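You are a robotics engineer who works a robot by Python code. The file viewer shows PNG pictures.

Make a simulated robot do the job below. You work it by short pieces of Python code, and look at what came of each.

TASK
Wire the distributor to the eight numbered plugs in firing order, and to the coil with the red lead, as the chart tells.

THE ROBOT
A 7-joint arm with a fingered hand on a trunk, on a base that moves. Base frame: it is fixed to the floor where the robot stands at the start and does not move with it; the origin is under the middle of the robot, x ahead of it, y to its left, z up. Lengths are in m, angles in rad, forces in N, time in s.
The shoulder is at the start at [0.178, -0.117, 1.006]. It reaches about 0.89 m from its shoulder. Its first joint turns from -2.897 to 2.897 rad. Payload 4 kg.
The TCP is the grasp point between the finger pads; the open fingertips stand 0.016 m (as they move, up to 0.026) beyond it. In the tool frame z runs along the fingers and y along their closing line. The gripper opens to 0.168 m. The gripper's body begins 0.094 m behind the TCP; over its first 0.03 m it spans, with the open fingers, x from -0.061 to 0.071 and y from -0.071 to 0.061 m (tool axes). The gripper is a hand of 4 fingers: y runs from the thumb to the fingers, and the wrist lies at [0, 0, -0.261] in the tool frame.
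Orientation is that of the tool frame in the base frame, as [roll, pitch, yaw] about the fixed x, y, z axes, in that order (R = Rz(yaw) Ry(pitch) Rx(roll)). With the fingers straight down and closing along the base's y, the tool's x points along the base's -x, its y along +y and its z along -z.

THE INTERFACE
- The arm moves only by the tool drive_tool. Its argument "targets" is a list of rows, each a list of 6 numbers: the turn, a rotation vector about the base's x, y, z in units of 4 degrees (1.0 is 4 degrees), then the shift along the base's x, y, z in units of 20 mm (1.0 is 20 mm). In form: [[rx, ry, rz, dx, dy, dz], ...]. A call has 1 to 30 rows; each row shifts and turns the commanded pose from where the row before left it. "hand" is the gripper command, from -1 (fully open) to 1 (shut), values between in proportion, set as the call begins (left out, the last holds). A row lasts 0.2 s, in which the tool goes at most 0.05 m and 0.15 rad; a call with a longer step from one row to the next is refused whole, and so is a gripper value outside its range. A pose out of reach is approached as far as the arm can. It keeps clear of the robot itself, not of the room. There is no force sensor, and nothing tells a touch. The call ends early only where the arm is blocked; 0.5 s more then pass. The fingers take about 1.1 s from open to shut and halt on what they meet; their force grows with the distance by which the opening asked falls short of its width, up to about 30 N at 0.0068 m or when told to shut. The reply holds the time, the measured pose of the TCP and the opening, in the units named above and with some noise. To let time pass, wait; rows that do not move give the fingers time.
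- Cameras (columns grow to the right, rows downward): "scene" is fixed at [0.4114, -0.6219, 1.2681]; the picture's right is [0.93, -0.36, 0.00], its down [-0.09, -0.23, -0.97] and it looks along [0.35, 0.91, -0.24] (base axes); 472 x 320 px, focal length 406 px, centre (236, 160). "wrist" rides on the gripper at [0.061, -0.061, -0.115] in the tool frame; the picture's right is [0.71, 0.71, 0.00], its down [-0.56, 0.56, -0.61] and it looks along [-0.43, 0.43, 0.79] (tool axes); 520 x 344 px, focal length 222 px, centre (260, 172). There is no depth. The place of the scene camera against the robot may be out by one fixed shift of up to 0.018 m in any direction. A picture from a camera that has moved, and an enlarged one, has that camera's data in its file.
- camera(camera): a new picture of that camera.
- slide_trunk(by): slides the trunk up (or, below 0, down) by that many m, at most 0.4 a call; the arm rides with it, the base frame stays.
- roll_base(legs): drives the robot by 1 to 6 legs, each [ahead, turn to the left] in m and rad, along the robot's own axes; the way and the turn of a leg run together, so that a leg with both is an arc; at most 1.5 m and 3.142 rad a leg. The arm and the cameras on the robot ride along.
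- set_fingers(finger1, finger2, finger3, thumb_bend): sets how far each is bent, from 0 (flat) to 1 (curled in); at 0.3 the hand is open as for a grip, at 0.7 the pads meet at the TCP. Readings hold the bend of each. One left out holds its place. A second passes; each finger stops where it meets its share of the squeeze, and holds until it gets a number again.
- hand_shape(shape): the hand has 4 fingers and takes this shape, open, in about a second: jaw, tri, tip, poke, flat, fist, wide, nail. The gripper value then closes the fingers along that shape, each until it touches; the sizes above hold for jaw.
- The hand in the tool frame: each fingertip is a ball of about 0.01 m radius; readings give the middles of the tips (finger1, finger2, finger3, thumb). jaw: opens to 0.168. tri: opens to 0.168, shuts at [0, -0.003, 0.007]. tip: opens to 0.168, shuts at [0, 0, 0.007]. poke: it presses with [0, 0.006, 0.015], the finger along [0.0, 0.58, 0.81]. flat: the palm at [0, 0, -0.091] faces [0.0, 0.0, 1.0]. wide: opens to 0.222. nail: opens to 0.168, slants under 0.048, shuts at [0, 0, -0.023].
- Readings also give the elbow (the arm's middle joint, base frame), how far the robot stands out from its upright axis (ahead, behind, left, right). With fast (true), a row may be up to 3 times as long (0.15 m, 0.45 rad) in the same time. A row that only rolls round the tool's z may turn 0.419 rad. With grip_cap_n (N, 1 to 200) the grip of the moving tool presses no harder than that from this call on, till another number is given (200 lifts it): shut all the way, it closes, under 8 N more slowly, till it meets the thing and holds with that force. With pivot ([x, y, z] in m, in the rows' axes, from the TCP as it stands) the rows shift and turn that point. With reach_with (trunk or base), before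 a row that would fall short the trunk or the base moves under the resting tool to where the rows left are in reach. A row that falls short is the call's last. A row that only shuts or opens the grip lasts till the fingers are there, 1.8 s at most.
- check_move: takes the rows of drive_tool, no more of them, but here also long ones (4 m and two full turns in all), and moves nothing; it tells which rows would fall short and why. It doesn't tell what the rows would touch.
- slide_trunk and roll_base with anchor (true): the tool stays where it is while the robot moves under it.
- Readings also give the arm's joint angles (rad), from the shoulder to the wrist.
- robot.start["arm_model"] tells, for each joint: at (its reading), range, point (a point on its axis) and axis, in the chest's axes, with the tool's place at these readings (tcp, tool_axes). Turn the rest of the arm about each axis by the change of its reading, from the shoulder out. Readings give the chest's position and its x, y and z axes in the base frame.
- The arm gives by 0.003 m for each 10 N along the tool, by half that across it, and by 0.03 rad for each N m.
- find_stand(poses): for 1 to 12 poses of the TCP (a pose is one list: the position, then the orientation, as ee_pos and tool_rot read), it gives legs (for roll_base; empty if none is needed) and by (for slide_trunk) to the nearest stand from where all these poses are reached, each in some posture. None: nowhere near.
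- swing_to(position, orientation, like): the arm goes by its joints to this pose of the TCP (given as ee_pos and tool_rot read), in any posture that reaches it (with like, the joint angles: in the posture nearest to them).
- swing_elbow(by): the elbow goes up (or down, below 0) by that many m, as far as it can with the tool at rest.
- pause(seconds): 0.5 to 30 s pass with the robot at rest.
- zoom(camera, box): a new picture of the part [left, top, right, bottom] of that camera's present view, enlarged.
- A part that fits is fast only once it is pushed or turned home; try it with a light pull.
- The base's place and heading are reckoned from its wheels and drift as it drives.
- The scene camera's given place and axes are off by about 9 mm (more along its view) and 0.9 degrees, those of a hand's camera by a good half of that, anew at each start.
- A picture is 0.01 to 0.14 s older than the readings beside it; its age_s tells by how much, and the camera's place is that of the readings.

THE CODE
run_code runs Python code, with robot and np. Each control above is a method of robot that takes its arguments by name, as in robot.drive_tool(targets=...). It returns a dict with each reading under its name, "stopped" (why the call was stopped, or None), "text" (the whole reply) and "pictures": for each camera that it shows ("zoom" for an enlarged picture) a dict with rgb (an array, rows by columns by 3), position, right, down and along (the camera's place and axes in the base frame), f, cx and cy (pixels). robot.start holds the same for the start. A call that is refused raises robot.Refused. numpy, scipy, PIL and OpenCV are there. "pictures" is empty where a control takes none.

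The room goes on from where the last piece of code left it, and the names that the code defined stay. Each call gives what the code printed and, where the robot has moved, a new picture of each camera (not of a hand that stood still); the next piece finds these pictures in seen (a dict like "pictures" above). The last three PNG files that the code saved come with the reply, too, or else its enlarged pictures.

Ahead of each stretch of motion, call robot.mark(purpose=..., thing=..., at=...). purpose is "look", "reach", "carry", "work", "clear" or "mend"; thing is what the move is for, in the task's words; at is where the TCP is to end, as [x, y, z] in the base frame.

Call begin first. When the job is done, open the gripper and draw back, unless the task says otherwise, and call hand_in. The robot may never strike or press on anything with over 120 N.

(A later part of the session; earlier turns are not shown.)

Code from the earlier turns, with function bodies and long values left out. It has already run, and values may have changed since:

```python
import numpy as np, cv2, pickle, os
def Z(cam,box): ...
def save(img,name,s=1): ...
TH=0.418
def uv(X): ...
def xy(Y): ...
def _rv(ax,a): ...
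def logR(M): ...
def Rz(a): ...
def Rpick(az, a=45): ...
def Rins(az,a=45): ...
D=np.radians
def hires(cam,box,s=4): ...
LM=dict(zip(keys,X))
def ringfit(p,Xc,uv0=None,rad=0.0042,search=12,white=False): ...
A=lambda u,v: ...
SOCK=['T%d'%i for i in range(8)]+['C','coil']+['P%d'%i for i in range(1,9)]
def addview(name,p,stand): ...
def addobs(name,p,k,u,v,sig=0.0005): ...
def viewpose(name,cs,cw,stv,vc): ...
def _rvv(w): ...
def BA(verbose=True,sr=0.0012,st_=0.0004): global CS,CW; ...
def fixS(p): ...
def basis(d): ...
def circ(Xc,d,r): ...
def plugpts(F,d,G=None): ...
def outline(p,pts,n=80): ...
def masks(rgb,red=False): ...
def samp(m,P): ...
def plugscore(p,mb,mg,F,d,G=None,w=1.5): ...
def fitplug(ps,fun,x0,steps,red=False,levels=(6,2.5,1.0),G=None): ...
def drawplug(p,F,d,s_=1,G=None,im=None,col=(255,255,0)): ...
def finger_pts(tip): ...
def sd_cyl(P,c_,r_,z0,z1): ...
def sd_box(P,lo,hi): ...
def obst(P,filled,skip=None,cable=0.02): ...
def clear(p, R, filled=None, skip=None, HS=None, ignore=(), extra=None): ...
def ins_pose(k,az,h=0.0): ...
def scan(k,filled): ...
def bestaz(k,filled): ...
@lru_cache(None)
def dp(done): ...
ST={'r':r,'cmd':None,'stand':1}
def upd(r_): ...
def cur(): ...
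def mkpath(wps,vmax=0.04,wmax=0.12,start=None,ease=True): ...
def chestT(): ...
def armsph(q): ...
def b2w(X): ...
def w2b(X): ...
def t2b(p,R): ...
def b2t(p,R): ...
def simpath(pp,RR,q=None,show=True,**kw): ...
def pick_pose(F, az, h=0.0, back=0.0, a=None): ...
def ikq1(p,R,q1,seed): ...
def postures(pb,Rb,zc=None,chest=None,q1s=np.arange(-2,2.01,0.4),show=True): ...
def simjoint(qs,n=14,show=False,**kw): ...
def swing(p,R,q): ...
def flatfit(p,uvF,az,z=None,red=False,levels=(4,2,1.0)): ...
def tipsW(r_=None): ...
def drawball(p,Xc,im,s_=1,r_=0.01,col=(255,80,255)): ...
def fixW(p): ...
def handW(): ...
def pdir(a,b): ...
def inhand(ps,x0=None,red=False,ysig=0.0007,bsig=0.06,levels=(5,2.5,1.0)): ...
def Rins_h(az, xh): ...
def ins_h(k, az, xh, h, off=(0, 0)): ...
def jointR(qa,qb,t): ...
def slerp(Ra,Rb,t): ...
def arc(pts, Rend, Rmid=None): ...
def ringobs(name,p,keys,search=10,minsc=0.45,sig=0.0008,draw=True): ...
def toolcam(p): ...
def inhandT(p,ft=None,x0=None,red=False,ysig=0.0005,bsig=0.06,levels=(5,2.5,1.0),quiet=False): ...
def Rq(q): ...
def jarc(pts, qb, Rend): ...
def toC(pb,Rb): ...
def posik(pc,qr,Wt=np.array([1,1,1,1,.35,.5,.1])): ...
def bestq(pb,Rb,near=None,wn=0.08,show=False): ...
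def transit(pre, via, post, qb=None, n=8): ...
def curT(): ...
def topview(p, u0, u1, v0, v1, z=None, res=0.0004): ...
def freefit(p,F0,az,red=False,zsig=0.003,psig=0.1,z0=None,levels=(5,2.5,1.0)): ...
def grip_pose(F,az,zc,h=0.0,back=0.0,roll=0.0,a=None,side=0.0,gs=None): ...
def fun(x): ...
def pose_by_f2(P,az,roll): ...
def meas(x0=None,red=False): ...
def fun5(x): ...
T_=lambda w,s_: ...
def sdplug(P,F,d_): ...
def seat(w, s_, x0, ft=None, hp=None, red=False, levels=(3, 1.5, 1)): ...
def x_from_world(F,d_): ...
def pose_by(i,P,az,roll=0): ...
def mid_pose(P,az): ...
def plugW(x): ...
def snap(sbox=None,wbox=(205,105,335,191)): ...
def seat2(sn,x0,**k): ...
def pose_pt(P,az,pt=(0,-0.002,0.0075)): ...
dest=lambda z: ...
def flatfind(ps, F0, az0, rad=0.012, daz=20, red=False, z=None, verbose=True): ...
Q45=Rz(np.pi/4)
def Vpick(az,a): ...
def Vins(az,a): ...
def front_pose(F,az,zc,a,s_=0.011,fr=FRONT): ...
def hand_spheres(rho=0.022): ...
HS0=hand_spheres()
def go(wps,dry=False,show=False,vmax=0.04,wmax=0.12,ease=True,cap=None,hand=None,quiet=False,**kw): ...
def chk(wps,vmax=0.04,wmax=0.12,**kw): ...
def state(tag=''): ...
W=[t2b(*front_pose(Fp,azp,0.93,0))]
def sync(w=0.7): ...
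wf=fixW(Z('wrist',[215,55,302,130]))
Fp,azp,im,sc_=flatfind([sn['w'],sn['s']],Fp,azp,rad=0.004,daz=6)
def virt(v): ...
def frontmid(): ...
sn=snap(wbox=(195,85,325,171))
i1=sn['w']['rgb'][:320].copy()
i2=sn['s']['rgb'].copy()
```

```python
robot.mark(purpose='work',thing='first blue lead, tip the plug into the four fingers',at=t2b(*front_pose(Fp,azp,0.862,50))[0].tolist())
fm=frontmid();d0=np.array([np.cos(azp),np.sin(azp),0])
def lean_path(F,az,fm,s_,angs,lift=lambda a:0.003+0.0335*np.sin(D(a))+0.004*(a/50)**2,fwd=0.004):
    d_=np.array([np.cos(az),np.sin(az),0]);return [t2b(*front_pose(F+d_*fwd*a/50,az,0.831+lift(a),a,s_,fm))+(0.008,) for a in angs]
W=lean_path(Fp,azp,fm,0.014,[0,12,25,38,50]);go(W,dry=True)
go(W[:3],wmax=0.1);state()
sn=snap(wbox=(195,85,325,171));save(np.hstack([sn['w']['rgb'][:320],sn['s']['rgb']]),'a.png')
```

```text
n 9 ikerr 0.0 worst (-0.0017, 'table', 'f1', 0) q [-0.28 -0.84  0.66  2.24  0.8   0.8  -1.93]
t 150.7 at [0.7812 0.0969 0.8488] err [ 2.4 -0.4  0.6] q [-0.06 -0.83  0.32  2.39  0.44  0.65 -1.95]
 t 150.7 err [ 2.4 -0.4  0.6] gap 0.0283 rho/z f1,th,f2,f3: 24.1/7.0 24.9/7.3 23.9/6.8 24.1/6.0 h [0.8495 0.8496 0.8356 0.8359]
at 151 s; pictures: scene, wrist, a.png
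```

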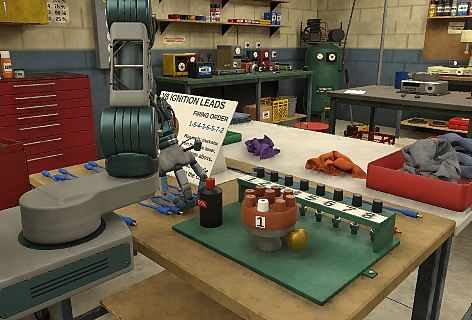

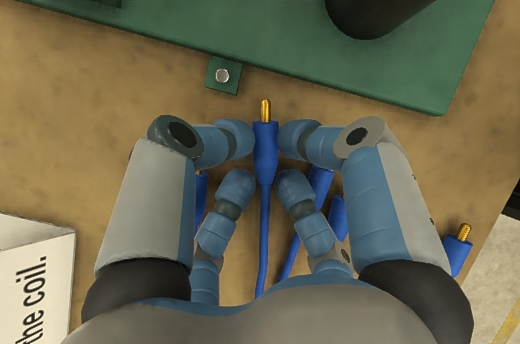

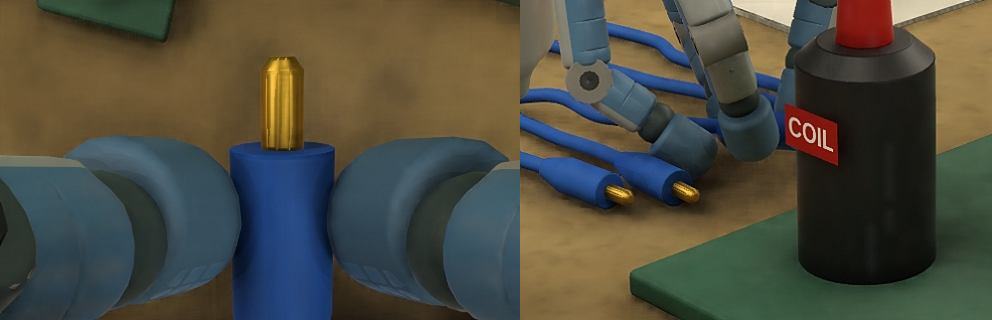

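```python
go(W[3:],wmax=0.1);state()
def vcam(p):
    q=toolcam(p)
    for k in ('position','right','down','along'): q[k]=virt(q[k])
    return q
def vfit(p,x0,red=False,levels=(5,2.5,1.0),steps=(.002,.001,.002,.08,.05),prior=None):
    # plug in the leaned hand frame from the hand camera alone
    pt=vcam(p);fun=lambda x:(x[:3],pdir(x[3],x[4]),None,prior(x) if prior else 0)
    x,sc_=fitplug([pt],fun,x0,steps,red=red,levels=levels);d_=pdir(x[3],x[4]);ft=virt(np.array(ST['r']['fingertips']));out=[]
    for i in (0,3,1,2):
        g_=ft[i]-x[:3];s_=-g_@d_;n_=g_+s_*d_;out.append('s%.0f up%.1f r%.1f'%(s_*1000,1000*n_@[d_[2],0,-d_[0]],1000*np.linalg.norm(n_)))
    print('F',x[:3],'a %.1f b %.1f'%tuple(np.degrees(x[3:])),'|',' | '.join(out),'score %.2f'%sc_);im=drawplug(pt,x[:3],d_)
    return x,im
wz=Z('wrist',[180,85,350,197]);fm=frontmid()
xv,im=vfit(wz,np.r_[fm+0.014*pdir(D(38),0),D(38),0])
sn=snap(wbox=(195,85,325,171));p,R=handW();Rv=R@Q45.T
save(np.hstack([im[:320],drawplug(sn['s'],p+Rv@xv[:3],Rv@pdir(*xv[3:]))]),'a.png')
```

```text
t 152.6 at [0.7806 0.093  0.8564] err [ 0.6 -0.3  1.5] q [-0.28 -0.83  0.66  2.23  0.8   0.8  -1.94]
 t 152.6 err [ 0.6 -0.3  1.5] gap 0.0289 rho/z f1,th,f2,f3: 24.5/5.1 24.9/7.3 23.2/7.5 24.1/6.0 h [0.8665 0.8651 0.8392 0.8389]
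F [ 0.0262 -0.0007  0.0141] a 35.2 b -0.9 | s13 up2.3 r17.9 | s11 up0.6 r17.1 | s39 up-19.1 r25.3 | s40 up-18.7 r24.8 score 0.45
at 153 s; pictures: scene, wrist, a.png
```

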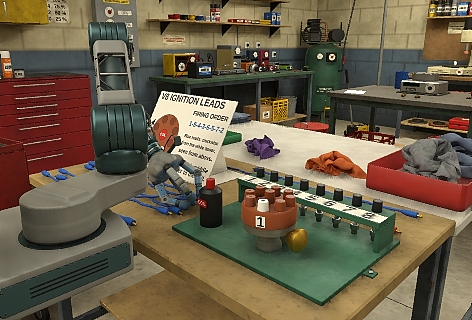

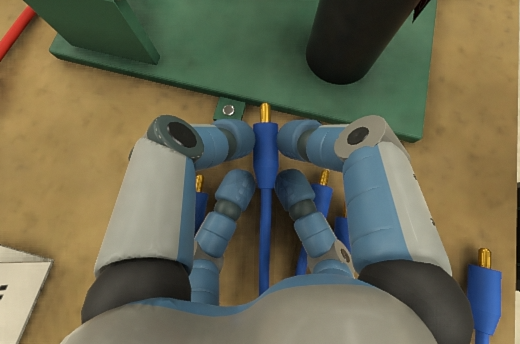

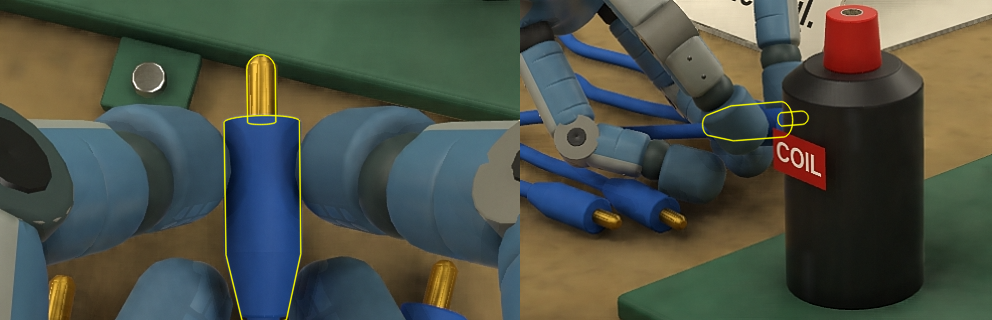

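```python
import inspect
w=fixW(Z('wrist',[180,85,350,197]))
xv,im=vfit(w,xv)
save(im,'a.png',1)
wf=robot.camera(camera='wrist')['pictures']['wrist']; sf=robot.camera(camera='scene')['pictures']['scene']
save(wf['rgb'],'b.png',2); save(sf['rgb'],'c.png',2)
state()
print(ST['r']['fingertips'], ST['r'].keys())
```

```text
F [ 0.0263 -0.0008  0.0141] a 34.7 b -0.9 | s13 up2.4 r18.0 | s11 up0.7 r17.0 | s39 up-18.8 r25.1 | s41 up-18.4 r24.5 score 0.45
 t 152.6 err [ 0.6 -0.3  1.5] gap 0.0289 rho/z f1,th,f2,f3: 24.5/5.1 24.9/7.3 23.2/7.5 24.1/6.0 h [0.8665 0.8651 0.8392 0.8389]
[[0.0245, -0.0001, 0.0051], [0.0001, 0.0232, 0.0075], [-0.0241, 0.001, 0.006], [0.0, -0.0249, 0.0073]] dict_keys(['stopped', 'text', 't', 'ee_pos', 'tool_rot', 'finger_gap', 'shape', 'bend', 'fingertips', 'joint angles', 'elbow', "joints allow a turn about the tool's z of", 'trunk travel left (down, up)', 'robot x, y, heading', 'stands out', 'chest position', 'chest axes', 'pictures'])
at 153 s; pictures: a.png, b.png, c.png
```

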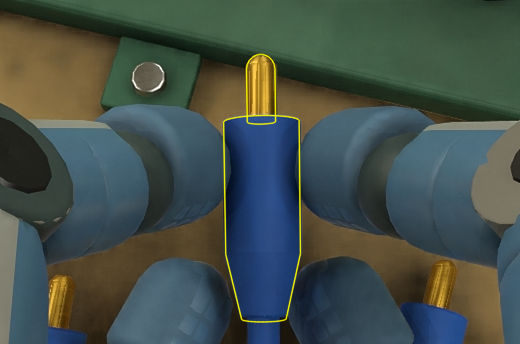

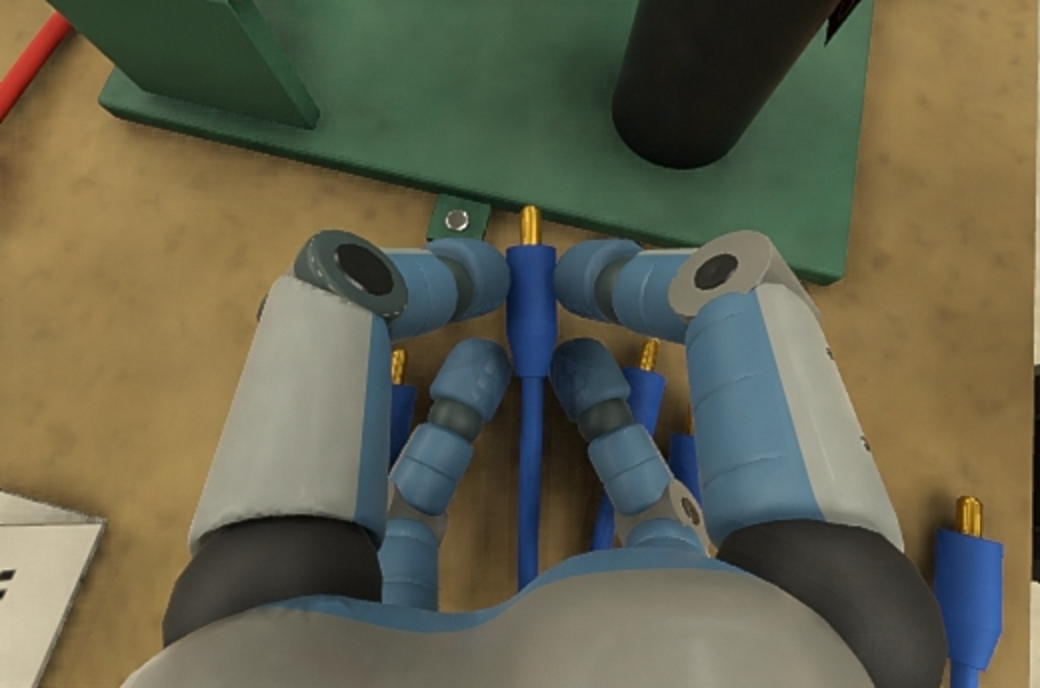

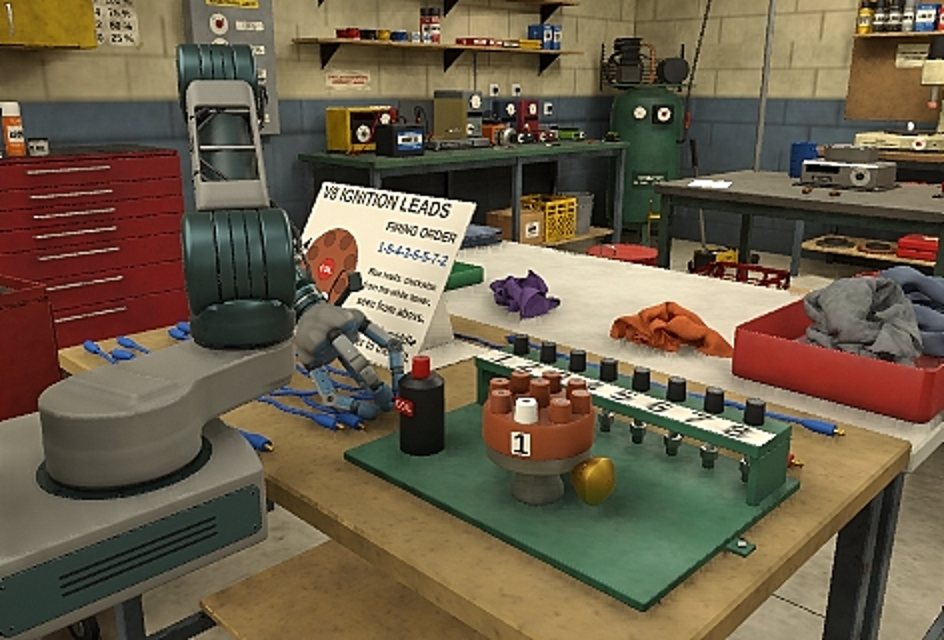

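```python
fm=frontmid();print('fm',fm)
pT,RT=curT();Rv=RT@Q45.T;G0=pT+Rv@fm;azp=np.arctan2(Rv[1,2],Rv[0,2]);print('G',G0,'az',np.degrees(azp),'lean',np.degrees(np.arccos(-Rv[2,2])))
def gpose(G,az,lam,fm): 
    Rv=Rpick(az,lam);return np.array(G)-Rv@fm,Rv@Q45
for lam in (50,60,66,72,78,85):
    p,R=gpose(G0,azp,lam,fm);C_,r_,tag=HS0;P=C_@R.T+p;i=(P[:,2]-r_).argmin();print(lam,'lowest below G',round(G0[2]-(P[i,2]-r_[i]),4),tag[i])
HSc=hand_spheres(0.019)
def inspose(sock,az,a,sc=0.024,dz=0.0):
    # cage centre (0,0,.007) lies sc behind the face
    L=uv(LM[sock]);Rv=Rins(D(az),a);return L+[0,0,sc+dz]-Rv@[0,0,0.007],Rv@Q45
order=['T4','P6','T5','P5','T3','P3','T6','P7','C','coil','T2','P4','T7','P2','T1','P8','T0','P1']
AZ=list(range(-150,181,15))
for a in (45,55,65):
    print('a',a,'     '+' '.join('%4d'%z for z in AZ));filled=[]
    for s_ in order:
        print('%-10s'%s_+' '.join('%4.0f'%(1000*clear(*inspose(s_,z,a),filled=filled,HS=HSc,ignore=(s_,))[0]) for z in AZ));filled.append(s_)
```

```text
fm [ 0.0175 -0.0002  0.0062]
G [0.7843 0.0779 0.8643] az -74.78596394901288 lean 49.999999999999986
50 lowest below G 0.0367 f2
60 lowest below G 0.0414 f2
66 lowest below G 0.0452 f3
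72 lowest below G 0.0522 f2
78 lowest below G 0.0588 f2
85 lowest below G 0.0658 f2
a 45      -150 -135 -120 -105  -90  -75  -60  -45  -30  -15    0   15   30   45   60   75   90  105  120  135  150  165  180
T4        1133 1129 1126 1124 1123 1123 1124 1126 1129 1133 1137 1142 1147 1151 1154 1157 1158 1158 1157 1154 1151 1147 1142
P6          41   20   29   60   78   88  103  121  130  131  132  135  138  142  140  136  133  132  131  128  110   94   81
T5          -3   -6  -10  -13  -11   -5    1   -4  -10  -12  -11   -6   -4  -17   -6   -6   -2    2    6    2   -2   -5   -6
P5         -21  -12   -7   -4    0    5    9    6    1   -4   -7  -11  -14  -12   -5   -1    5    7   12    7    5   -1   -5
T3          -4    1    5    6    2   -2   -6   -8  -11  -14   -7  -12  -15  -11   -3   -0   -8  -15  -14  -10  -12  -12   -8
P3           0   14   23   32   38   44   49   44   38   32   24   15    8    5    3   -2  -12  -18  -39  -20  -13   -3   -4
T6           2   -2   -6   -7   -4   -2   -9  -15  -12   -5   -2   -4   -9  -15  -12   -5   -2   -6   -7   -4    1    4    9
P7           8    2   -4  -12   -9   -1    8    0   -8  -13   -5    1    8    8    6    7    8   12   16   12    9    7    6
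C           -7   -3    1    2   -3  -11  -10   -6  -10  -13  -15  -15   -5  -10  -13  -12  -15   -5   -1   -2   -6  -14  -14
coil        49   57   66   77   84   90   85   78   68   59   50   45   44   24   10    2  -22  -36  -35   -4   17   35   44
T2          -4    0    4    4    0   -2   -6   -4   -5  -12  -18  -14   -9  -13  -10  -17  -15  -15  -13   -8   -6   -9  -11
P4         -16  -12   -7  -12   -9   -1    8   -0   -8  -13   -7  -11  -14  -12   -5   -2  -12  -18  -39  -20  -13   -3   -5
T7           2    2    5    2   -5  -11  -12   -5   -5  -12  -18  -11  -12   -6  -10  -17  -14   -6   -3   -6   -3   -0    3
P2         -14  -12   -7   -4    0    5    9    6    1   -4   -7  -11  -14  -12   -5   -2  -12  -18  -42  -20  -13   -8  -26
T1           2   -2   -6   -7   -4   -2   -9  -15  -12   -9   -4  -13  -14  -15  -12  -13  -15  -12   -7  -10   -8   -7   -5
P8           8    2   -4  -12   -9   -1    8    0   -8  -13   -5    1    8    8    6    7    8   12   16   12    9    7    6
T0          -4   -6  -10  -13  -11   -5   -6   -8  -11  -14  -11  -12  -15  -11  -10  -10  -14  -15  -14   -9  -12  -12   -8
P1         -14  -12   -7   -4    0    5    9    6    1   -4   -7  -11  -14  -12   -5   -2  -12  -18  -42  -20  -13  -31  -26
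a 55      -150 -135 -120 -105  -90  -75  -60  -45  -30  -15    0   15   30   45   60   75   90  105  120  135  150  165  180
T4        1100 1097 1094 1093 1092 1092 1093 1094 1096 1100 1103 1107 1111 1115 1118 1120 1121 1121 1120 1118 1115 1111 1108
P6          62   48   54   77   83   91  105  122  129  129  130  132  135  140  137  133  131  129  129  129  112   97   86
T5          -2   -5   -8  -12   -9   -4    1   -4   -8  -12   -9   -5   -2  -14   -7   -7   -4    0    5    1   -4   -7   -7
P5         -16  -15  -12   -7   -3    3    8    3   -2   -7  -11  -15  -12   -8   -4   -1   -1    2    8    2   -1   -1   -4
T3          -6   -2    4    5    0   -5   -9  -12  -14   -6   -6  -12  -18  -11   -4   -0   -9  -16  -14   -8   -3  -12  -13
P3           6    7   14   23   32   39   45   39   33   24   14    8    6    9    8   -3  -14  -17  -34  -19  -14   -4   -8
T6          -0   -5   -8   -7   -2   -2   -8  -13  -12   -6    1   -3  -10  -13  -11   -4    0   -5   -8   -7   -2    3    8
P7           9    2   -4  -11  -10   -1    7   -0   -9  -12   -5    2    8    7    5    5    6   10   14   10    7    5    5
C          -10   -6   -2    4   -2  -10  -10   -9  -14  -16  -12  -15   -5  -10  -12  -12  -15   -5   -5   -4   -3   -8  -14
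coil        45   49   57   66   76   85   78   68   58   50   45   44   46   31   23   -1  -20  -26  -25   -5   18   34   46
T2          -8   -4    1    0   -3   -6   -5   -0   -5  -12  -16  -13  -10  -15  -13  -15  -25  -17  -10  -13   -8   -3   -8
P4         -12  -15  -12  -12  -10   -1    7   -0   -9  -12  -11  -15  -12   -8   -4   -3  -14  -17  -34  -19  -14   -4   -4
T7          -0    1    4    0   -4  -11  -12   -6   -4  -12  -16  -12  -11   -5  -10  -15  -13   -6    1   -4   -7   -3   -0
P2         -11  -15  -12   -7   -3    3    8    3   -2   -7  -11  -15  -12   -8   -4   -3  -14  -17  -43  -19  -14   -4   -4
T1          -0   -5   -8   -7   -2   -2   -8  -13  -12   -9   -7  -13  -14  -15  -11   -9  -14  -15   -8   -7   -2   -2   -6
P8           9    2   -4  -12  -10   -1    7   -0   -9  -12   -5    2    8    7    5    5    6   10   14   10    7    5    5
T0          -6   -5   -8  -12   -9   -5   -9  -12  -14  -12   -9  -13  -18  -11  -10   -9  -14  -16  -14   -8   -4  -12  -13
P1         -11  -15  -12   -7   -3    3    8    3   -2   -7  -11  -15  -12   -8   -4   -3  -14  -17  -43  -18  -14   -4   -4
a 65      -150 -135 -120 -105  -90  -75  -60  -45  -30  -15    0   15   30   45   60   75   90  105  120  135  150  165  180
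T4        1074 1072 1070 1069 1069 1069 1069 1070 1072 1074 1077 1080 1082 1085 1087 1089 1090 1090 1089 1087 1085 1083 1080
P6          85   75   79   90   90   96  108  124  127  126  127  129  132  137  134  130  128  126  126  129  115  101   92
T5          -1   -4   -7  -11   -9   -3    2   -2   -8  -11   -7   -4   -0   -6   -9   -9   -5   -0    4   -0   -5   -9   -9
P5          -8  -13  -16  -11   -5    0    6    1   -5  -10  -16  -13   -8   -1   -2   -7   -7   -2    6   -2   -7   -7   -3
T3          -9   -4    2    4   -2   -8  -12  -14   -8   -9   -6  -12  -18  -11  -12   -1   -8  -16  -14  -10   -1   -6  -12
P3          10    4    5   12   22   33   41   33   23   13    6    4    9   13    8    1  -10  -19  -27  -20  -10   -0   -0
T6          -2   -8  -10   -6   -0   -1   -7  -12  -10   -5    1   -3   -9  -14   -9   -4    2   -3   -8  -10   -5    1    7
P7          10    3   -4   -9   -8   -0    7    0   -7   -9   -5    2    9    6    4    3    4    8   12    8    5    3    4
C          -16   -9   -4    2   -2  -10  -10  -13  -17  -11  -12  -15   -6  -10  -11  -11  -15   -6  -10   -8   -4   -5   -8
coil        42   43   48   56   65   76   67   57   49   43   42   46   48   40   20    2   -8  -10   -3   -0   16   36   46
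T2         -12   -9   -3   -2   -7   -8   -3   -4  -10  -13  -16  -12  -10  -12  -17  -17  -13  -15  -16  -17  -10   -8   -3
P4          -8  -13  -16  -11   -8   -0    6    0   -7  -10  -16  -13   -8   -1   -2   -7  -10  -19  -27  -20  -10   -7   -3
T7          -2   -0    2   -2   -7  -10  -13   -6   -4  -10  -16  -12  -11   -4   -8  -15  -11   -5   -2   -1   -8   -8   -3
P2          -8  -13  -16  -11   -5    0    6    1   -5  -10  -16  -13   -8   -1   -2   -7  -10  -19  -27  -20  -10   -7   -3
T1          -7   -8  -10   -6   -0   -1   -7  -12  -10   -9   -4  -13  -11  -14  -12   -4  -12  -13  -11  -10   -5   -1   -0
P8          10    3   -4   -9   -8   -0    7    0   -7   -9   -5    2    9    6    4    3    4    8   12    8    5    3    4
T0          -9   -4   -7  -11   -9   -8  -12  -14   -8  -11   -8  -12  -18  -11  -10  -10  -13  -16  -14   -8   -5   -9  -12
P1          -8  -13  -16  -11   -5    0    6    1   -5  -10  -16  -13   -8   -1   -2   -7  -10  -19  -27  -20  -10   -7   -3
at 153 s; pictures: none, as the robot has not moved
```

```python
print(SOCK)
for k in SOCK: print(k,np.round(uv(LM[k]),4))
print(inspose('T4',0,55)[0],clear(*inspose('T4',0,55),filled=[],HS=HSc,ignore=('T4',)))
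print(inspose('P6',0,55)[0],clear(*inspose('P6',0,55),filled=[],HS=HSc,ignore=('P6',)))
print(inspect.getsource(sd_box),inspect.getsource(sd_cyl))
```

```text
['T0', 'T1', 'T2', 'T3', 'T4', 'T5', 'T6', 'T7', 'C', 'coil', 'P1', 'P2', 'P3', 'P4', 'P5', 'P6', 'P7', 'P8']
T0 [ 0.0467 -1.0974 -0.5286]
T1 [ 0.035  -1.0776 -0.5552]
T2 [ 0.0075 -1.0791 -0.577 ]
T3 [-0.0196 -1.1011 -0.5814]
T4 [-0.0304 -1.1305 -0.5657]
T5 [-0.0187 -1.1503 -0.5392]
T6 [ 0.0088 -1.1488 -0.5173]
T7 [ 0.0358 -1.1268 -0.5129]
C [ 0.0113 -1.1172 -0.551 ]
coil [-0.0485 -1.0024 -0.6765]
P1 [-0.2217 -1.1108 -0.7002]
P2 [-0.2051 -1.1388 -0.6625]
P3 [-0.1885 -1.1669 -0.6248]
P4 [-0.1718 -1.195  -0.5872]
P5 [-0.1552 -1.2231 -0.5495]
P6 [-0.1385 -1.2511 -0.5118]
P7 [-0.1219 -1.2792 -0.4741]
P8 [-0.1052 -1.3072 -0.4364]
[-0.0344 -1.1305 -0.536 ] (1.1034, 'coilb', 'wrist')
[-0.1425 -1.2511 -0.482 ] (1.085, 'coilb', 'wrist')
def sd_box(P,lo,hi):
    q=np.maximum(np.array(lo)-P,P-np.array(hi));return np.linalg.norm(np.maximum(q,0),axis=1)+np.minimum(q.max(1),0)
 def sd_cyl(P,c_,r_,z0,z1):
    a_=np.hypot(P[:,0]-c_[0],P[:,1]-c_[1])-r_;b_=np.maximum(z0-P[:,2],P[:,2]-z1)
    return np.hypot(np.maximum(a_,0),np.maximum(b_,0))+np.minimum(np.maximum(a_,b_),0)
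at 153 s; pictures: none, as the robot has not moved
```

```python
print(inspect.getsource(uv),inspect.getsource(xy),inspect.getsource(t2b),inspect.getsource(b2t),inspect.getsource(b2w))
RT=Rz(TH)
print(uv(LM['C']),curT()[0])
# names that helpers read as globals
import types,builtins
def gl(f):
    s=set()
    def rec(c):
        s.update(c.co_names)
        for k in c.co_consts:
            if isinstance(k,types.CodeType): rec(k)
    rec(f.__code__);return s
used=set()
for n,f in list(globals().items()):
    if isinstance(f,types.FunctionType) and f.__globals__ is globals(): used|=gl(f)
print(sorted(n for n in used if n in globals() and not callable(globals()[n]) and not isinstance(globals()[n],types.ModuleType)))
```

```text
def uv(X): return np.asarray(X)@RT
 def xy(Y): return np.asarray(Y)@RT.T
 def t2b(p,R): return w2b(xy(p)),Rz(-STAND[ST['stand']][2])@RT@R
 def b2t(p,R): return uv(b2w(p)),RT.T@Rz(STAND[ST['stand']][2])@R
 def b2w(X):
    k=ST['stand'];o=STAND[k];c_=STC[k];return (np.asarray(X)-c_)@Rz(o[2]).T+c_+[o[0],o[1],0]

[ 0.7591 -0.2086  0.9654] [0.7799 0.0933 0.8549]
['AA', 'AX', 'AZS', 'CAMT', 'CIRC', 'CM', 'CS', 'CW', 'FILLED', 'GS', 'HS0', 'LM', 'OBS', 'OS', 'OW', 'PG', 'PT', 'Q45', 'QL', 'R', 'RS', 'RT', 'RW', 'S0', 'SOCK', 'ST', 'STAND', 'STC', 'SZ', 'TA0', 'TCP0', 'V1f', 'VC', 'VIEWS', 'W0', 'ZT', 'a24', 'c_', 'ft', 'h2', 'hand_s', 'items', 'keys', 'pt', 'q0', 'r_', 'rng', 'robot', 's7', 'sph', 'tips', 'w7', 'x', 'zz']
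at 153 s; pictures: none, as the robot has not moved
```

```python
fm=frontmid()
p_,R_=curT();Rv=R_@Q45.T;G0=p_+Rv@fm;azp=np.arctan2(Rv[1,2],Rv[0,2]);print('G',G0,np.degrees(azp))
for a in (45,55,65):
    print('a',a,'     '+' '.join('%4d'%z for z in AZ));filled=[]
    for s_ in order:
        print('%-10s'%s_+' '.join('%4.0f'%(1000*clear(*inspose(s_,z,a),filled=filled,HS=HSc,ignore=(s_,))[0]) for z in AZ));filled.append(s_)
```

```text
G [0.7843 0.0779 0.8643] -74.78596394901288
a 45      -150 -135 -120 -105  -90  -75  -60  -45  -30  -15    0   15   30   45   60   75   90  105  120  135  150  165  180
T4          13   10    6    4    4    4    6    5    2    1    2    4    4    3    1    2    5    6    4    4    4    6    9
P6          10    8    8   11   17   11    8    8  -16   -3    1   14   10    8    8   11   17   11    8    8   10   14   18
T5          -8  -16  -14   -5    3   -4  -13  -17   -9   -3   -6   -4   -2    1    4    4    4    4    4    1   -2   -6   -6
P5          10    8    8   11   17   11    8    8   10  -11  -15   -4    0  -10  -15   -2   10   -1  -14  -11   -1    8    7
T3          -3   -6   -4   -2    1    4    4    4    4    4    1   -2   -4   -6   -3  -12  -16  -14   -5   -7  -12  -13  -17
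P3          10    8    8   11   17   11    8    8   10   14   18   -9  -21    4    2   -3  -15   -1    1    8   10   14   18
T6         -12   -8   -9  -13  -17  -12  -10   -6   -4   -2    1    4    4    4    4    4    1   -2   -4   -6   -3   -8  -16
P7          -0  -10  -15   -3   10   -1  -14  -11  -18   -4    7   10   10    8    8   11   17   11    8    8   10   10    7
C          -15   -9  -15   -8   -8  -15   -8    2    6    5    7    6    6    2   -7  -15   -9   -7  -15   -9  -15  -15   -9
coil        28   28   28   28   28   28   28   28   28   28   28   28   28   28   28   20   -9  -16    5   28   28   28   28
T2         -13  -17   -9   -3   -6   -4   -2    1    4    4    4    3    1    1   -7  -16  -10   -9  -12  -16  -16  -10   -7
P4           0  -10  -15   -2   10   -1  -14  -11   -1    8  -16  -18  -12  -10  -15   -3  -15   -1  -14  -11   -1    8    7
T7         -16  -17  -12  -10  -10  -16  -10    0    1    3    4    4    4    1   -2   -4   -6   -3   -8  -16  -14  -12   -8
P2          10    8    8   11   17   11    8    8   10   10    7    8    0  -10  -15   -3  -15   -1  -14  -11   -1    8    7
T1         -10   -7  -12  -14  -17   -9   -3   -6   -4   -2    1    4    4    4    3  -12   -8   -9  -16  -10  -12  -12  -16
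P8          -0  -10  -15   -3  -15   -1  -14  -11   -1    8    7   10   13   15   18   21   25   21   18   15   13   10    7
T0         -12  -16  -16  -10   -7  -12  -13  -17   -9   -3   -6   -4   -4   -6   -3   -8  -16  -14  -12   -8   -9  -16  -17
P1          13   15   18   21   25   21   18   15   13   10    7    8    0  -10  -15   -3  -15   -1  -14  -11   -1    8    7
a 55      -150 -135 -120 -105  -90  -75  -60  -45  -30  -15    0   15   30   45   60   75   90  105  120  135  150  165  180
T4          15   12    9    8    8    8    9    8    5    5    6    8    8    7    5    5    7    9    8    7    8    9   12
P6          13   12   12   15   20   15   12   12   -7    3   21   16   13   12   12   15   20   15   12   12   13   16   21
T5          -8  -16  -14   -5    3   -5  -14  -17   -8   -2   -4   -7   -5   -2    2    6    7    6    2   -2   -4   -7   -4
P5           9   12   12   15   20   15   12   12    9   -8  -13   -1   -0  -10  -12   -2   10   -1  -11  -10   -1    9    8
T3          -2   -4   -7   -5   -2    2    6    7    6    2   -2   -4   -7   -4   -1  -11  -16  -14   -5   -4  -12  -14  -17
P3          13   12   12   15   20   15   12   12   13   16   21    3  -10   12    7   10   -6   12    6   12   13   16   21
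T6         -11   -5   -6  -14  -17  -12   -7   -4   -7   -5   -2    2    6    8    6    2   -2   -4   -7   -4   -1   -8  -16
P7          -0  -10  -12   -2   10   -1  -11  -10   -6    7    8    7    9   12   12   15   20   15   12   12    9    7    8
C          -14   -7  -14   -7   -7  -14   -7    2    7    5    4    5    8    3   -7  -14   -7   -7  -14   -7  -14  -14   -7
coil        30   30   30   30   30   30   30   30   30   30   30   30   30   30   30   30    1   -7   10   30   30   30   30
T2         -14  -17   -8   -2   -4   -7   -5   -2    2    6    3    0    2   -2   -7  -16   -9   -6  -11  -16  -16   -8   -4
P4           0  -10  -12   -2   10   -1  -11  -10   -1    7   -4  -16   -5  -10  -12   -2   -6   -1  -11  -10   -1    7    7
T7         -16  -17  -12   -7   -8  -16   -8   -2    2    1    3    6    2   -2   -4   -7   -4   -1   -8  -16  -14  -11   -5
P2           9   12   12   15   20   15   12   12    9    7    7   10    0  -10  -12   -2   -6   -1  -11  -10   -1    9    8
T1          -8   -4  -12  -14  -17   -8   -2   -4   -7   -5   -2    2    6    3    0  -11   -5   -7  -16   -9  -12  -11  -16
P8          -0  -10  -12   -2   -6   -1  -11  -10   -1    9    8    7    9   12   15   19   23   20   15   12    9    7    8
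T0         -11  -16  -16   -8   -4  -12  -14  -17   -8   -2   -4   -7   -7   -4   -1   -8  -16  -14  -11   -5   -7  -16  -17
P1           9   12   15   19   23   20   15   12    9    7    7   10    0  -10  -12   -2   -6   -1  -11  -10   -1    9    8
a 65      -150 -135 -120 -105  -90  -75  -60  -45  -30  -15    0   15   30   45   60   75   90  105  120  135  150  165  180
T4          17   14   11   10   10   10   12   10    8    7    9   10   10    9    7    7   10   12   10   10   10   11   13
P6          16   14   15   17   22   18   15   14    6   14   23   19   16   14   15   17   22   18   15   14   15   18   23
T5          -8  -14  -14   -5    3   -5  -13  -15   -8   -1    1   -6   -9   -5   -1    4    9    4   -0   -4   -9   -7    1
P5           4    8   12   16   22   16   12    8    4    0   -3    4   -0   -8  -10    0   11    1  -10   -9   -1    9   10
T3          -1    1   -6   -9   -5   -1    4    9    4   -0   -4   -9   -7    1   -1  -10  -14  -14   -5   -1  -11  -13  -15
P3          16   14   15   17   22   18   15   14   15   18   23   18    6   14   15   17   20   18   15   14   15   18   23
T6         -10   -2   -5  -13  -15  -11   -1    1   -6   -9   -5   -1    4    9    4   -0   -4   -9   -7    1   -1   -8  -14
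P7          -0   -8  -10    0   11    1  -10   -9   -1    9   10    5    4    8   12   16   22   16   12    8    4    4   10
C          -13   -5  -13   -6   -4  -13   -6    2    3    3    2    3    3    2   -5  -13   -5   -5  -13   -5  -13  -13   -5
coil        32   32   32   32   32   32   32   32   32   32   32   32   32   32   32   32   20   12   28   32   32   32   32
T2         -13  -15   -8   -1    1   -6   -9   -5   -1    2   -2    2   -0   -4   -9  -15   -7   -1  -10  -14  -16   -9   -1
P4          -0   -8  -10    0   11    1  -10   -9   -1    4    7   -4   -0   -8  -10    0   11    1  -10   -9   -1    4   10
T7         -15  -15  -11   -1   -7  -16   -9   -5   -1    2   -2    1   -0   -4   -9   -7    1   -1   -8  -14  -14  -10   -2
P2           4    8   12   16   21   16   12    8    4    4   10   10   -0   -8  -10    0   11    1  -10   -9   -1    9   10
T1          -9   -1  -11  -13  -15   -8   -1    1   -6   -9   -5   -1    2   -2    2  -10   -4   -9  -15   -7  -11  -10  -14
P8          -0   -8  -10    0   11    1  -10   -9   -1    9   10    5    4    8   12   16   22   16   12    8    4    4   10
T0         -10  -14  -16   -9   -5  -11  -13  -15   -8   -1   -4   -9   -9   -5   -1   -8  -14  -14  -10   -4   -9  -15  -15
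P1           4    8   12   16   21   16   12    8    4    4   10   10   -0   -8  -10    0   11    1   -9   -9   -1    9   10
at 153 s; pictures: none, as the robot has not moved
```

```python
dh=np.array([np.cos(azp),np.sin(azp),0])
wps=[t2b(*gpose(G0+[0,0,dz_]-dh*bk,azp,lam,fm))+(0.008,) for lam,dz_,bk in ((61,0.012,0.001),(73,0.024,0.003))]
go(wps,dry=True,wmax=0.08,show=True)
if chk(wps,wmax=0.08):
    robot.mark(purpose='carry',thing='blue lead plug',at=[float(v) for v in wps[-1][0]])
    go(wps,wmax=0.08)
    w=fixW(Z('wrist',[180,85,350,197]));x0=xv.copy();x0[3]=D(50);x0[:3]=fm+0.012*pdir(x0[3],0)
    xv,im=vfit(w,x0);save(im,'a.png',1);state()
```

```text
0 [-0.28 -0.84  0.66  2.24  0.8   0.8  -1.93] 0.0 (0.0059, 'table', 'f2')
4 [-0.37 -0.81  0.87  2.12  1.01  0.88 -2.  ] 0.0 (0.0143, 'table', 'f2')
7 [-0.44 -0.77  1.04  2.02  1.18  0.92 -2.09] 0.0002 (0.0133, 'table', 'f2')
n 7 ikerr 0.0002 worst (0.0059, 'table', 'f2', 0) q [-0.44 -0.77  1.04  2.02  1.18  0.92 -2.09]
n 7 ikerr 0.0002 worst (0.0059, 'table', 'f2', 0) q [-0.44 -0.77  1.04  2.02  1.18  0.92 -2.09]
every row is in reach
t 154.6 at [0.7807 0.0903 0.8743] err [ 0.2 -1.1  0.9] q [-0.44 -0.75  1.05  2.01  1.19  0.92 -2.09]
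F [ 0.0206 -0.0008  0.0184] a 55.7 b -1.9 | s12 up3.3 r17.5 | s11 up2.3 r16.2 | s31 up-24.8 r29.9 | s31 up-24.7 r29.7 score 0.42
 t 154.6 err [ 0.2 -1.1  0.9] gap 0.0279 rho/z f1,th,f2,f3: 24.0/7.4 22.9/7.6 24.1/7.2 24.1/6.0 h [0.8885 0.8874 0.8558 0.8556]
at 155 s; pictures: scene, wrist, a.png
```

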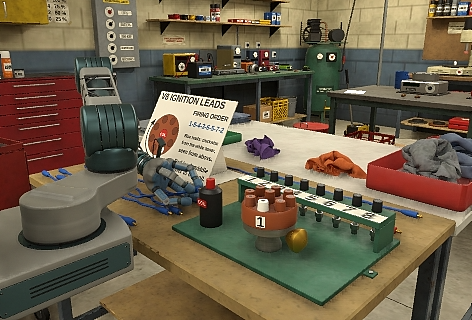

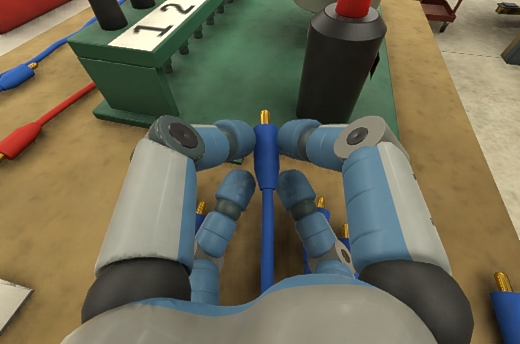

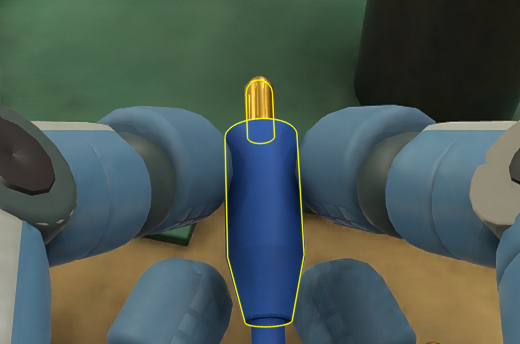

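```python
print(ST['r']['bend'])
robot.mark(purpose='carry',thing='blue lead plug (cradle it with the rear fingers)',at=[float(v) for v in cur()[0]])
upd(robot.set_fingers(finger2=0.668,finger3=0.668));state();print(ST['r']['bend'])
w=fixW(Z('wrist',[180,85,350,197]));xv,im=vfit(w,xv);save(im,'a.png',1)
```

```text
[0.63, 0.63, 0.63, 0.63]
 t 155.5 err [ 0.2 -1.   0.8] gap 0.0182 rho/z f1,th,f2,f3: 24.0/7.4 22.9/7.6 21.1/6.5 20.3/5.3 h [0.8884 0.8873 0.8582 0.8587]
[0.63, 0.65, 0.65, 0.63]
F [ 0.0212 -0.0008  0.0174] a 54.4 b -1.9 | s11 up2.5 r17.4 | s11 up1.4 r16.1 | s30 up-22.9 r27.3 | s30 up-22.1 r26.4 score 0.40
at 156 s; pictures: scene, wrist, a.png
```

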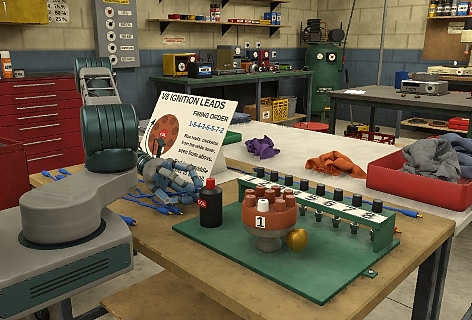

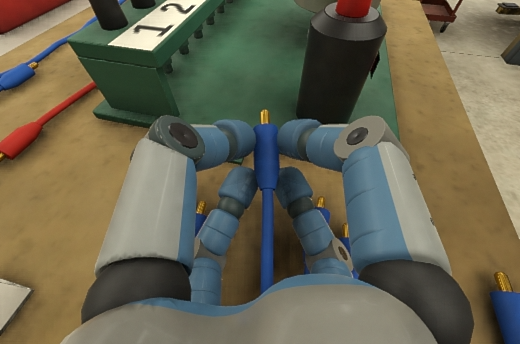

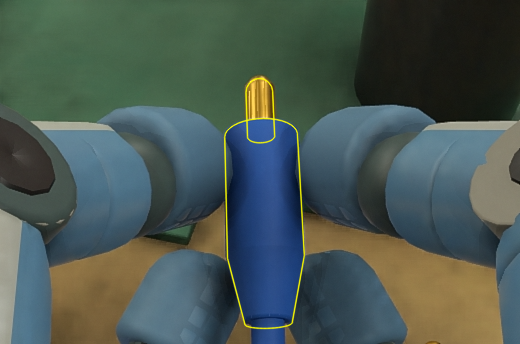

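```python
r0=robot.camera(camera='wrist');print(r0.keys(),r0['text'][:300])
upd(robot.pause(seconds=0.5));state();print(ST['r']['bend'])
w=fixW(Z('wrist',[180,85,350,197]));xv,im=vfit(w,xv);save(im,'a.png',1)
```

```text
dict_keys(['stopped', 'text', 'taken', 'pictures']) taken
 t 156.0 err [ 0.2 -1.   0.8] gap 0.0182 rho/z f1,th,f2,f3: 24.0/7.4 22.9/7.6 20.3/7.4 20.3/5.3 h [0.8884 0.8873 0.859  0.8587]
[0.63, 0.65, 0.65, 0.63]
F [ 0.0209 -0.0008  0.018 ] a 54.8 b -1.9 | s11 up3.0 r17.5 | s11 up2.0 r16.1 | s29 up-22.1 r26.7 | s30 up-21.7 r26.0 score 0.40
at 156 s; pictures: scene, wrist, a.png
```

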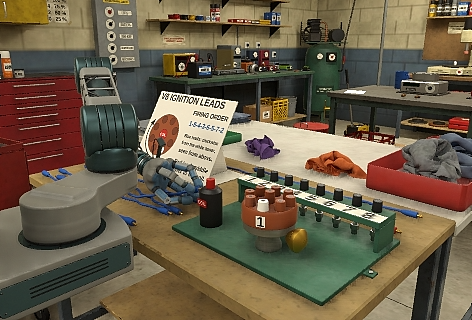

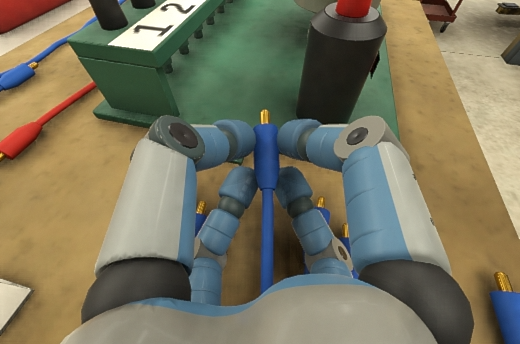

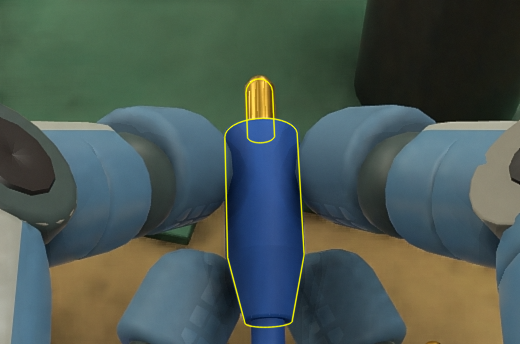

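```python
upd(robot.set_fingers(finger2=0.682,finger3=0.682));state();print(ST['r']['bend'])
w=fixW(Z('wrist',[180,85,350,197]));xv,im=vfit(w,xv);save(im,'a.png',1)
```

```text
t 156.9 err [ 0.2 -1.   0.8] gap 0.0182 rho/z f1,th,f2,f3: 24.0/7.4 22.9/7.6 17.3/6.6 16.6/5.8 h [0.8884 0.8873 0.8606 0.8614]
[0.63, 0.67, 0.67, 0.63]
F [ 0.021  -0.0007  0.0178] a 55.1 b -1.9 | s11 up2.8 r17.4 | s11 up1.7 r16.1 | s29 up-20.8 r24.1 | s28 up-19.9 r23.3 score 0.37
at 157 s; pictures: scene, wrist, a.png
```

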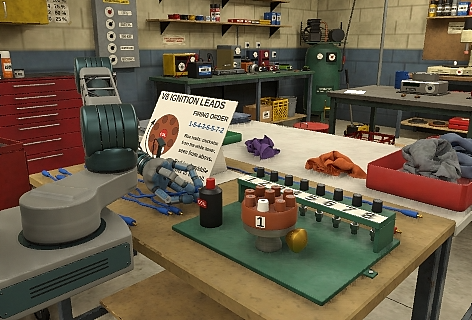

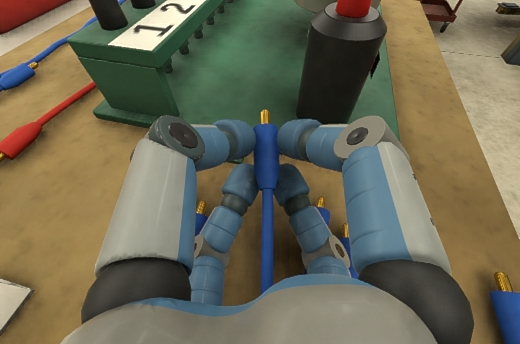

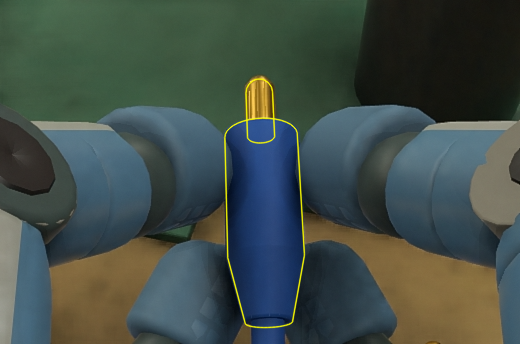

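```python
upd(robot.set_fingers(finger1=0.605,thumb_bend=0.605));state();print(ST['r']['bend'])
w=fixW(Z('wrist',[180,85,350,197]));x0=xv.copy();x0[:3]+=0.008*np.array([-np.sin(x0[3]),0,np.cos(x0[3])]);xv2,im=vfit(w,x0);save(im,'a.png',1)
```

```text
t 158.2 err [ 0.2 -1.   0.8] gap 0.0272 rho/z f1,th,f2,f3: 29.7/7.0 30.4/6.9 11.6/6.2 13.1/6.7 h [0.8922 0.8928 0.8646 0.8636]
[0.6, 0.69, 0.68, 0.6]
F [ 0.0211 -0.0037  0.0155] a 58.8 b -1.3 | s8 up4.4 r24.9 | s7 up4.8 r18.6 | s23 up-20.2 r23.2 | s23 up-21.2 r22.1 score 0.46
at 158 s; pictures: scene, wrist, a.png
```

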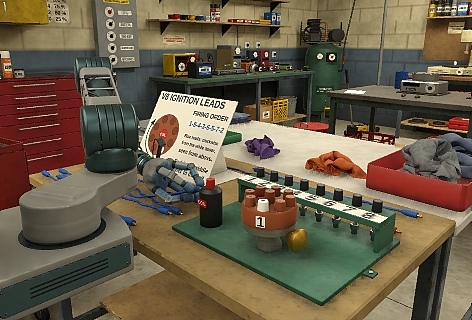

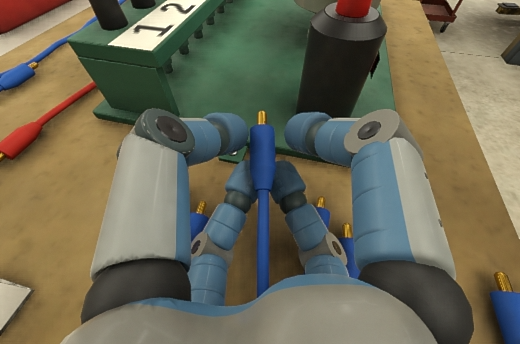

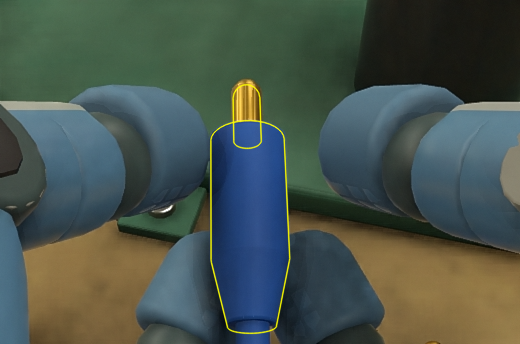

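```python
sn=snap(wbox=[200,100,330,200])
hp,hR=handW();Rv=hR@Q45.T
Fw=hp+Rv@xv2[:3];dw=Rv@pdir(xv2[3],xv2[4])
im=drawplug(sn['s'],Fw,dw,2)
save(im,'a.png',1);save(sn['s']['rgb'],'b.png',2);save(sn['w']['rgb'],'c.png',2)
print(uv(Fw),uv(dw))
```

```text
[0.7897 0.071  0.8898] [ 0.2713 -0.9307  0.2451]
at 159 s; pictures: a.png, b.png, c.png
```

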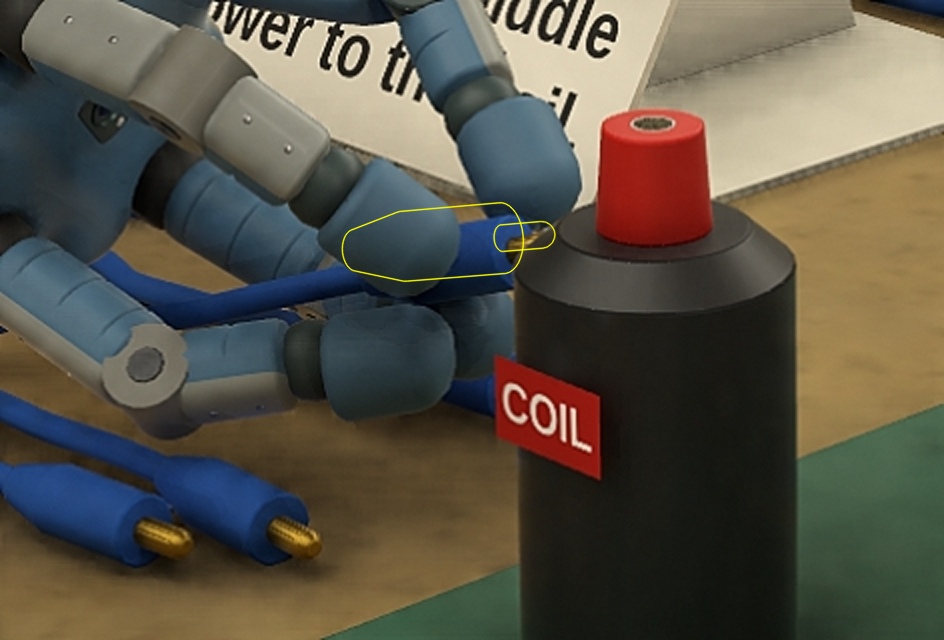

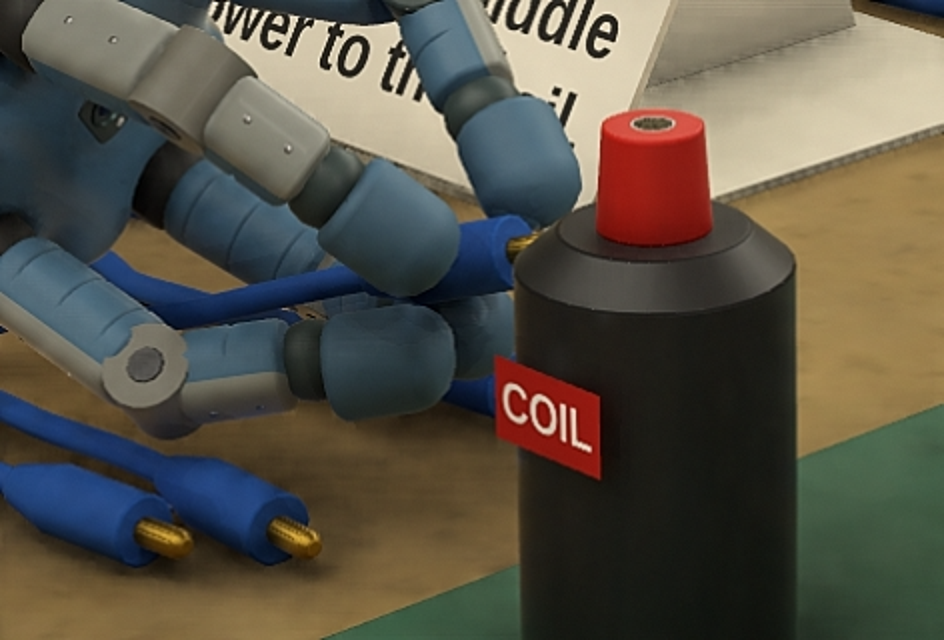

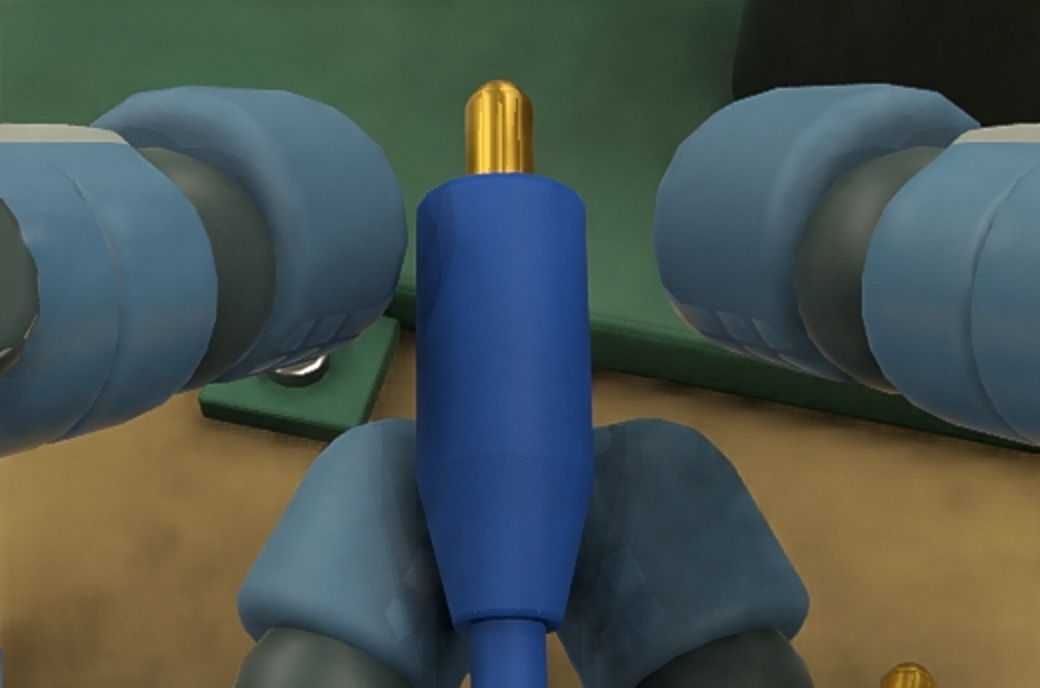

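```python
def vfit2(sn,x0,red=False,levels=(4,2.0,1.0),ws=1.0,show=True):
    # plug in the leaned hand frame from both cameras
    hp,hR=sn['hp'];Rv=hR@Q45.T;fun=lambda x:(hp+Rv@x[:3],Rv@pdir(x[3],x[4]))
    x,sc_=fitplug([sn['w'],sn['s']],fun,x0,(.002,.001,.002,.08,.05),red=red,levels=levels);rep(x,sn['ft'],sc_)
    return x,np.hstack([drawplug(sn['w'],*fun(x))[:320],drawplug(sn['s'],*fun(x))[:320]])
def rep(x,ft=None,sc_=0):
    ft=virt(np.array(ST['r']['fingertips']) if ft is None else ft);d_=pdir(x[3],x[4]);out=[]
    for i in (0,3,1,2):
        g_=ft[i]-x[:3];s_=-g_@d_;n_=g_+s_*d_;out.append('s%.0f up%.1f r%.1f'%(s_*1000,1000*n_@[d_[2],0,-d_[0]],1000*np.linalg.norm(n_)))
    print('F',x[:3],'a %.1f b %.1f'%tuple(np.degrees(x[3:])),'|',' | '.join(out),'score %.2f'%sc_)
xv2,im=vfit2(sn,xv2)
upd(robot.set_fingers(finger1=0.675,thumb_bend=0.675));state();print(ST['r']['bend'])
sn=snap(wbox=[180,85,350,197]);xv,im=vfit2(sn,xv2);save(im,'a.png',1);save(sn['s']['rgb'],'b.png',2)
```

```text
F [ 0.0198 -0.003   0.0188] a 54.2 b -1.3 | s9 up7.9 r25.1 | s8 up8.3 r20.4 | s27 up-15.3 r18.7 | s27 up-16.3 r17.8 score 0.28
 t 159.9 err [ 0.2 -1.1  0.8] gap 0.0152 rho/z f1,th,f2,f3: 25.1/8.0 17.3/7.3 15.6/7.4 13.6/6.3 h [0.8885 0.8833 0.8611 0.863 ]
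[0.62, 0.67, 0.68, 0.67]
F [0.0143 0.0028 0.0207] a 61.0 b -2.5 | s10 up8.9 r17.3 | s12 up4.3 r16.7 | s24 up-16.0 r17.4 | s24 up-14.0 r19.3 score 0.24
at 160 s; pictures: scene, wrist, a.png, b.png
```

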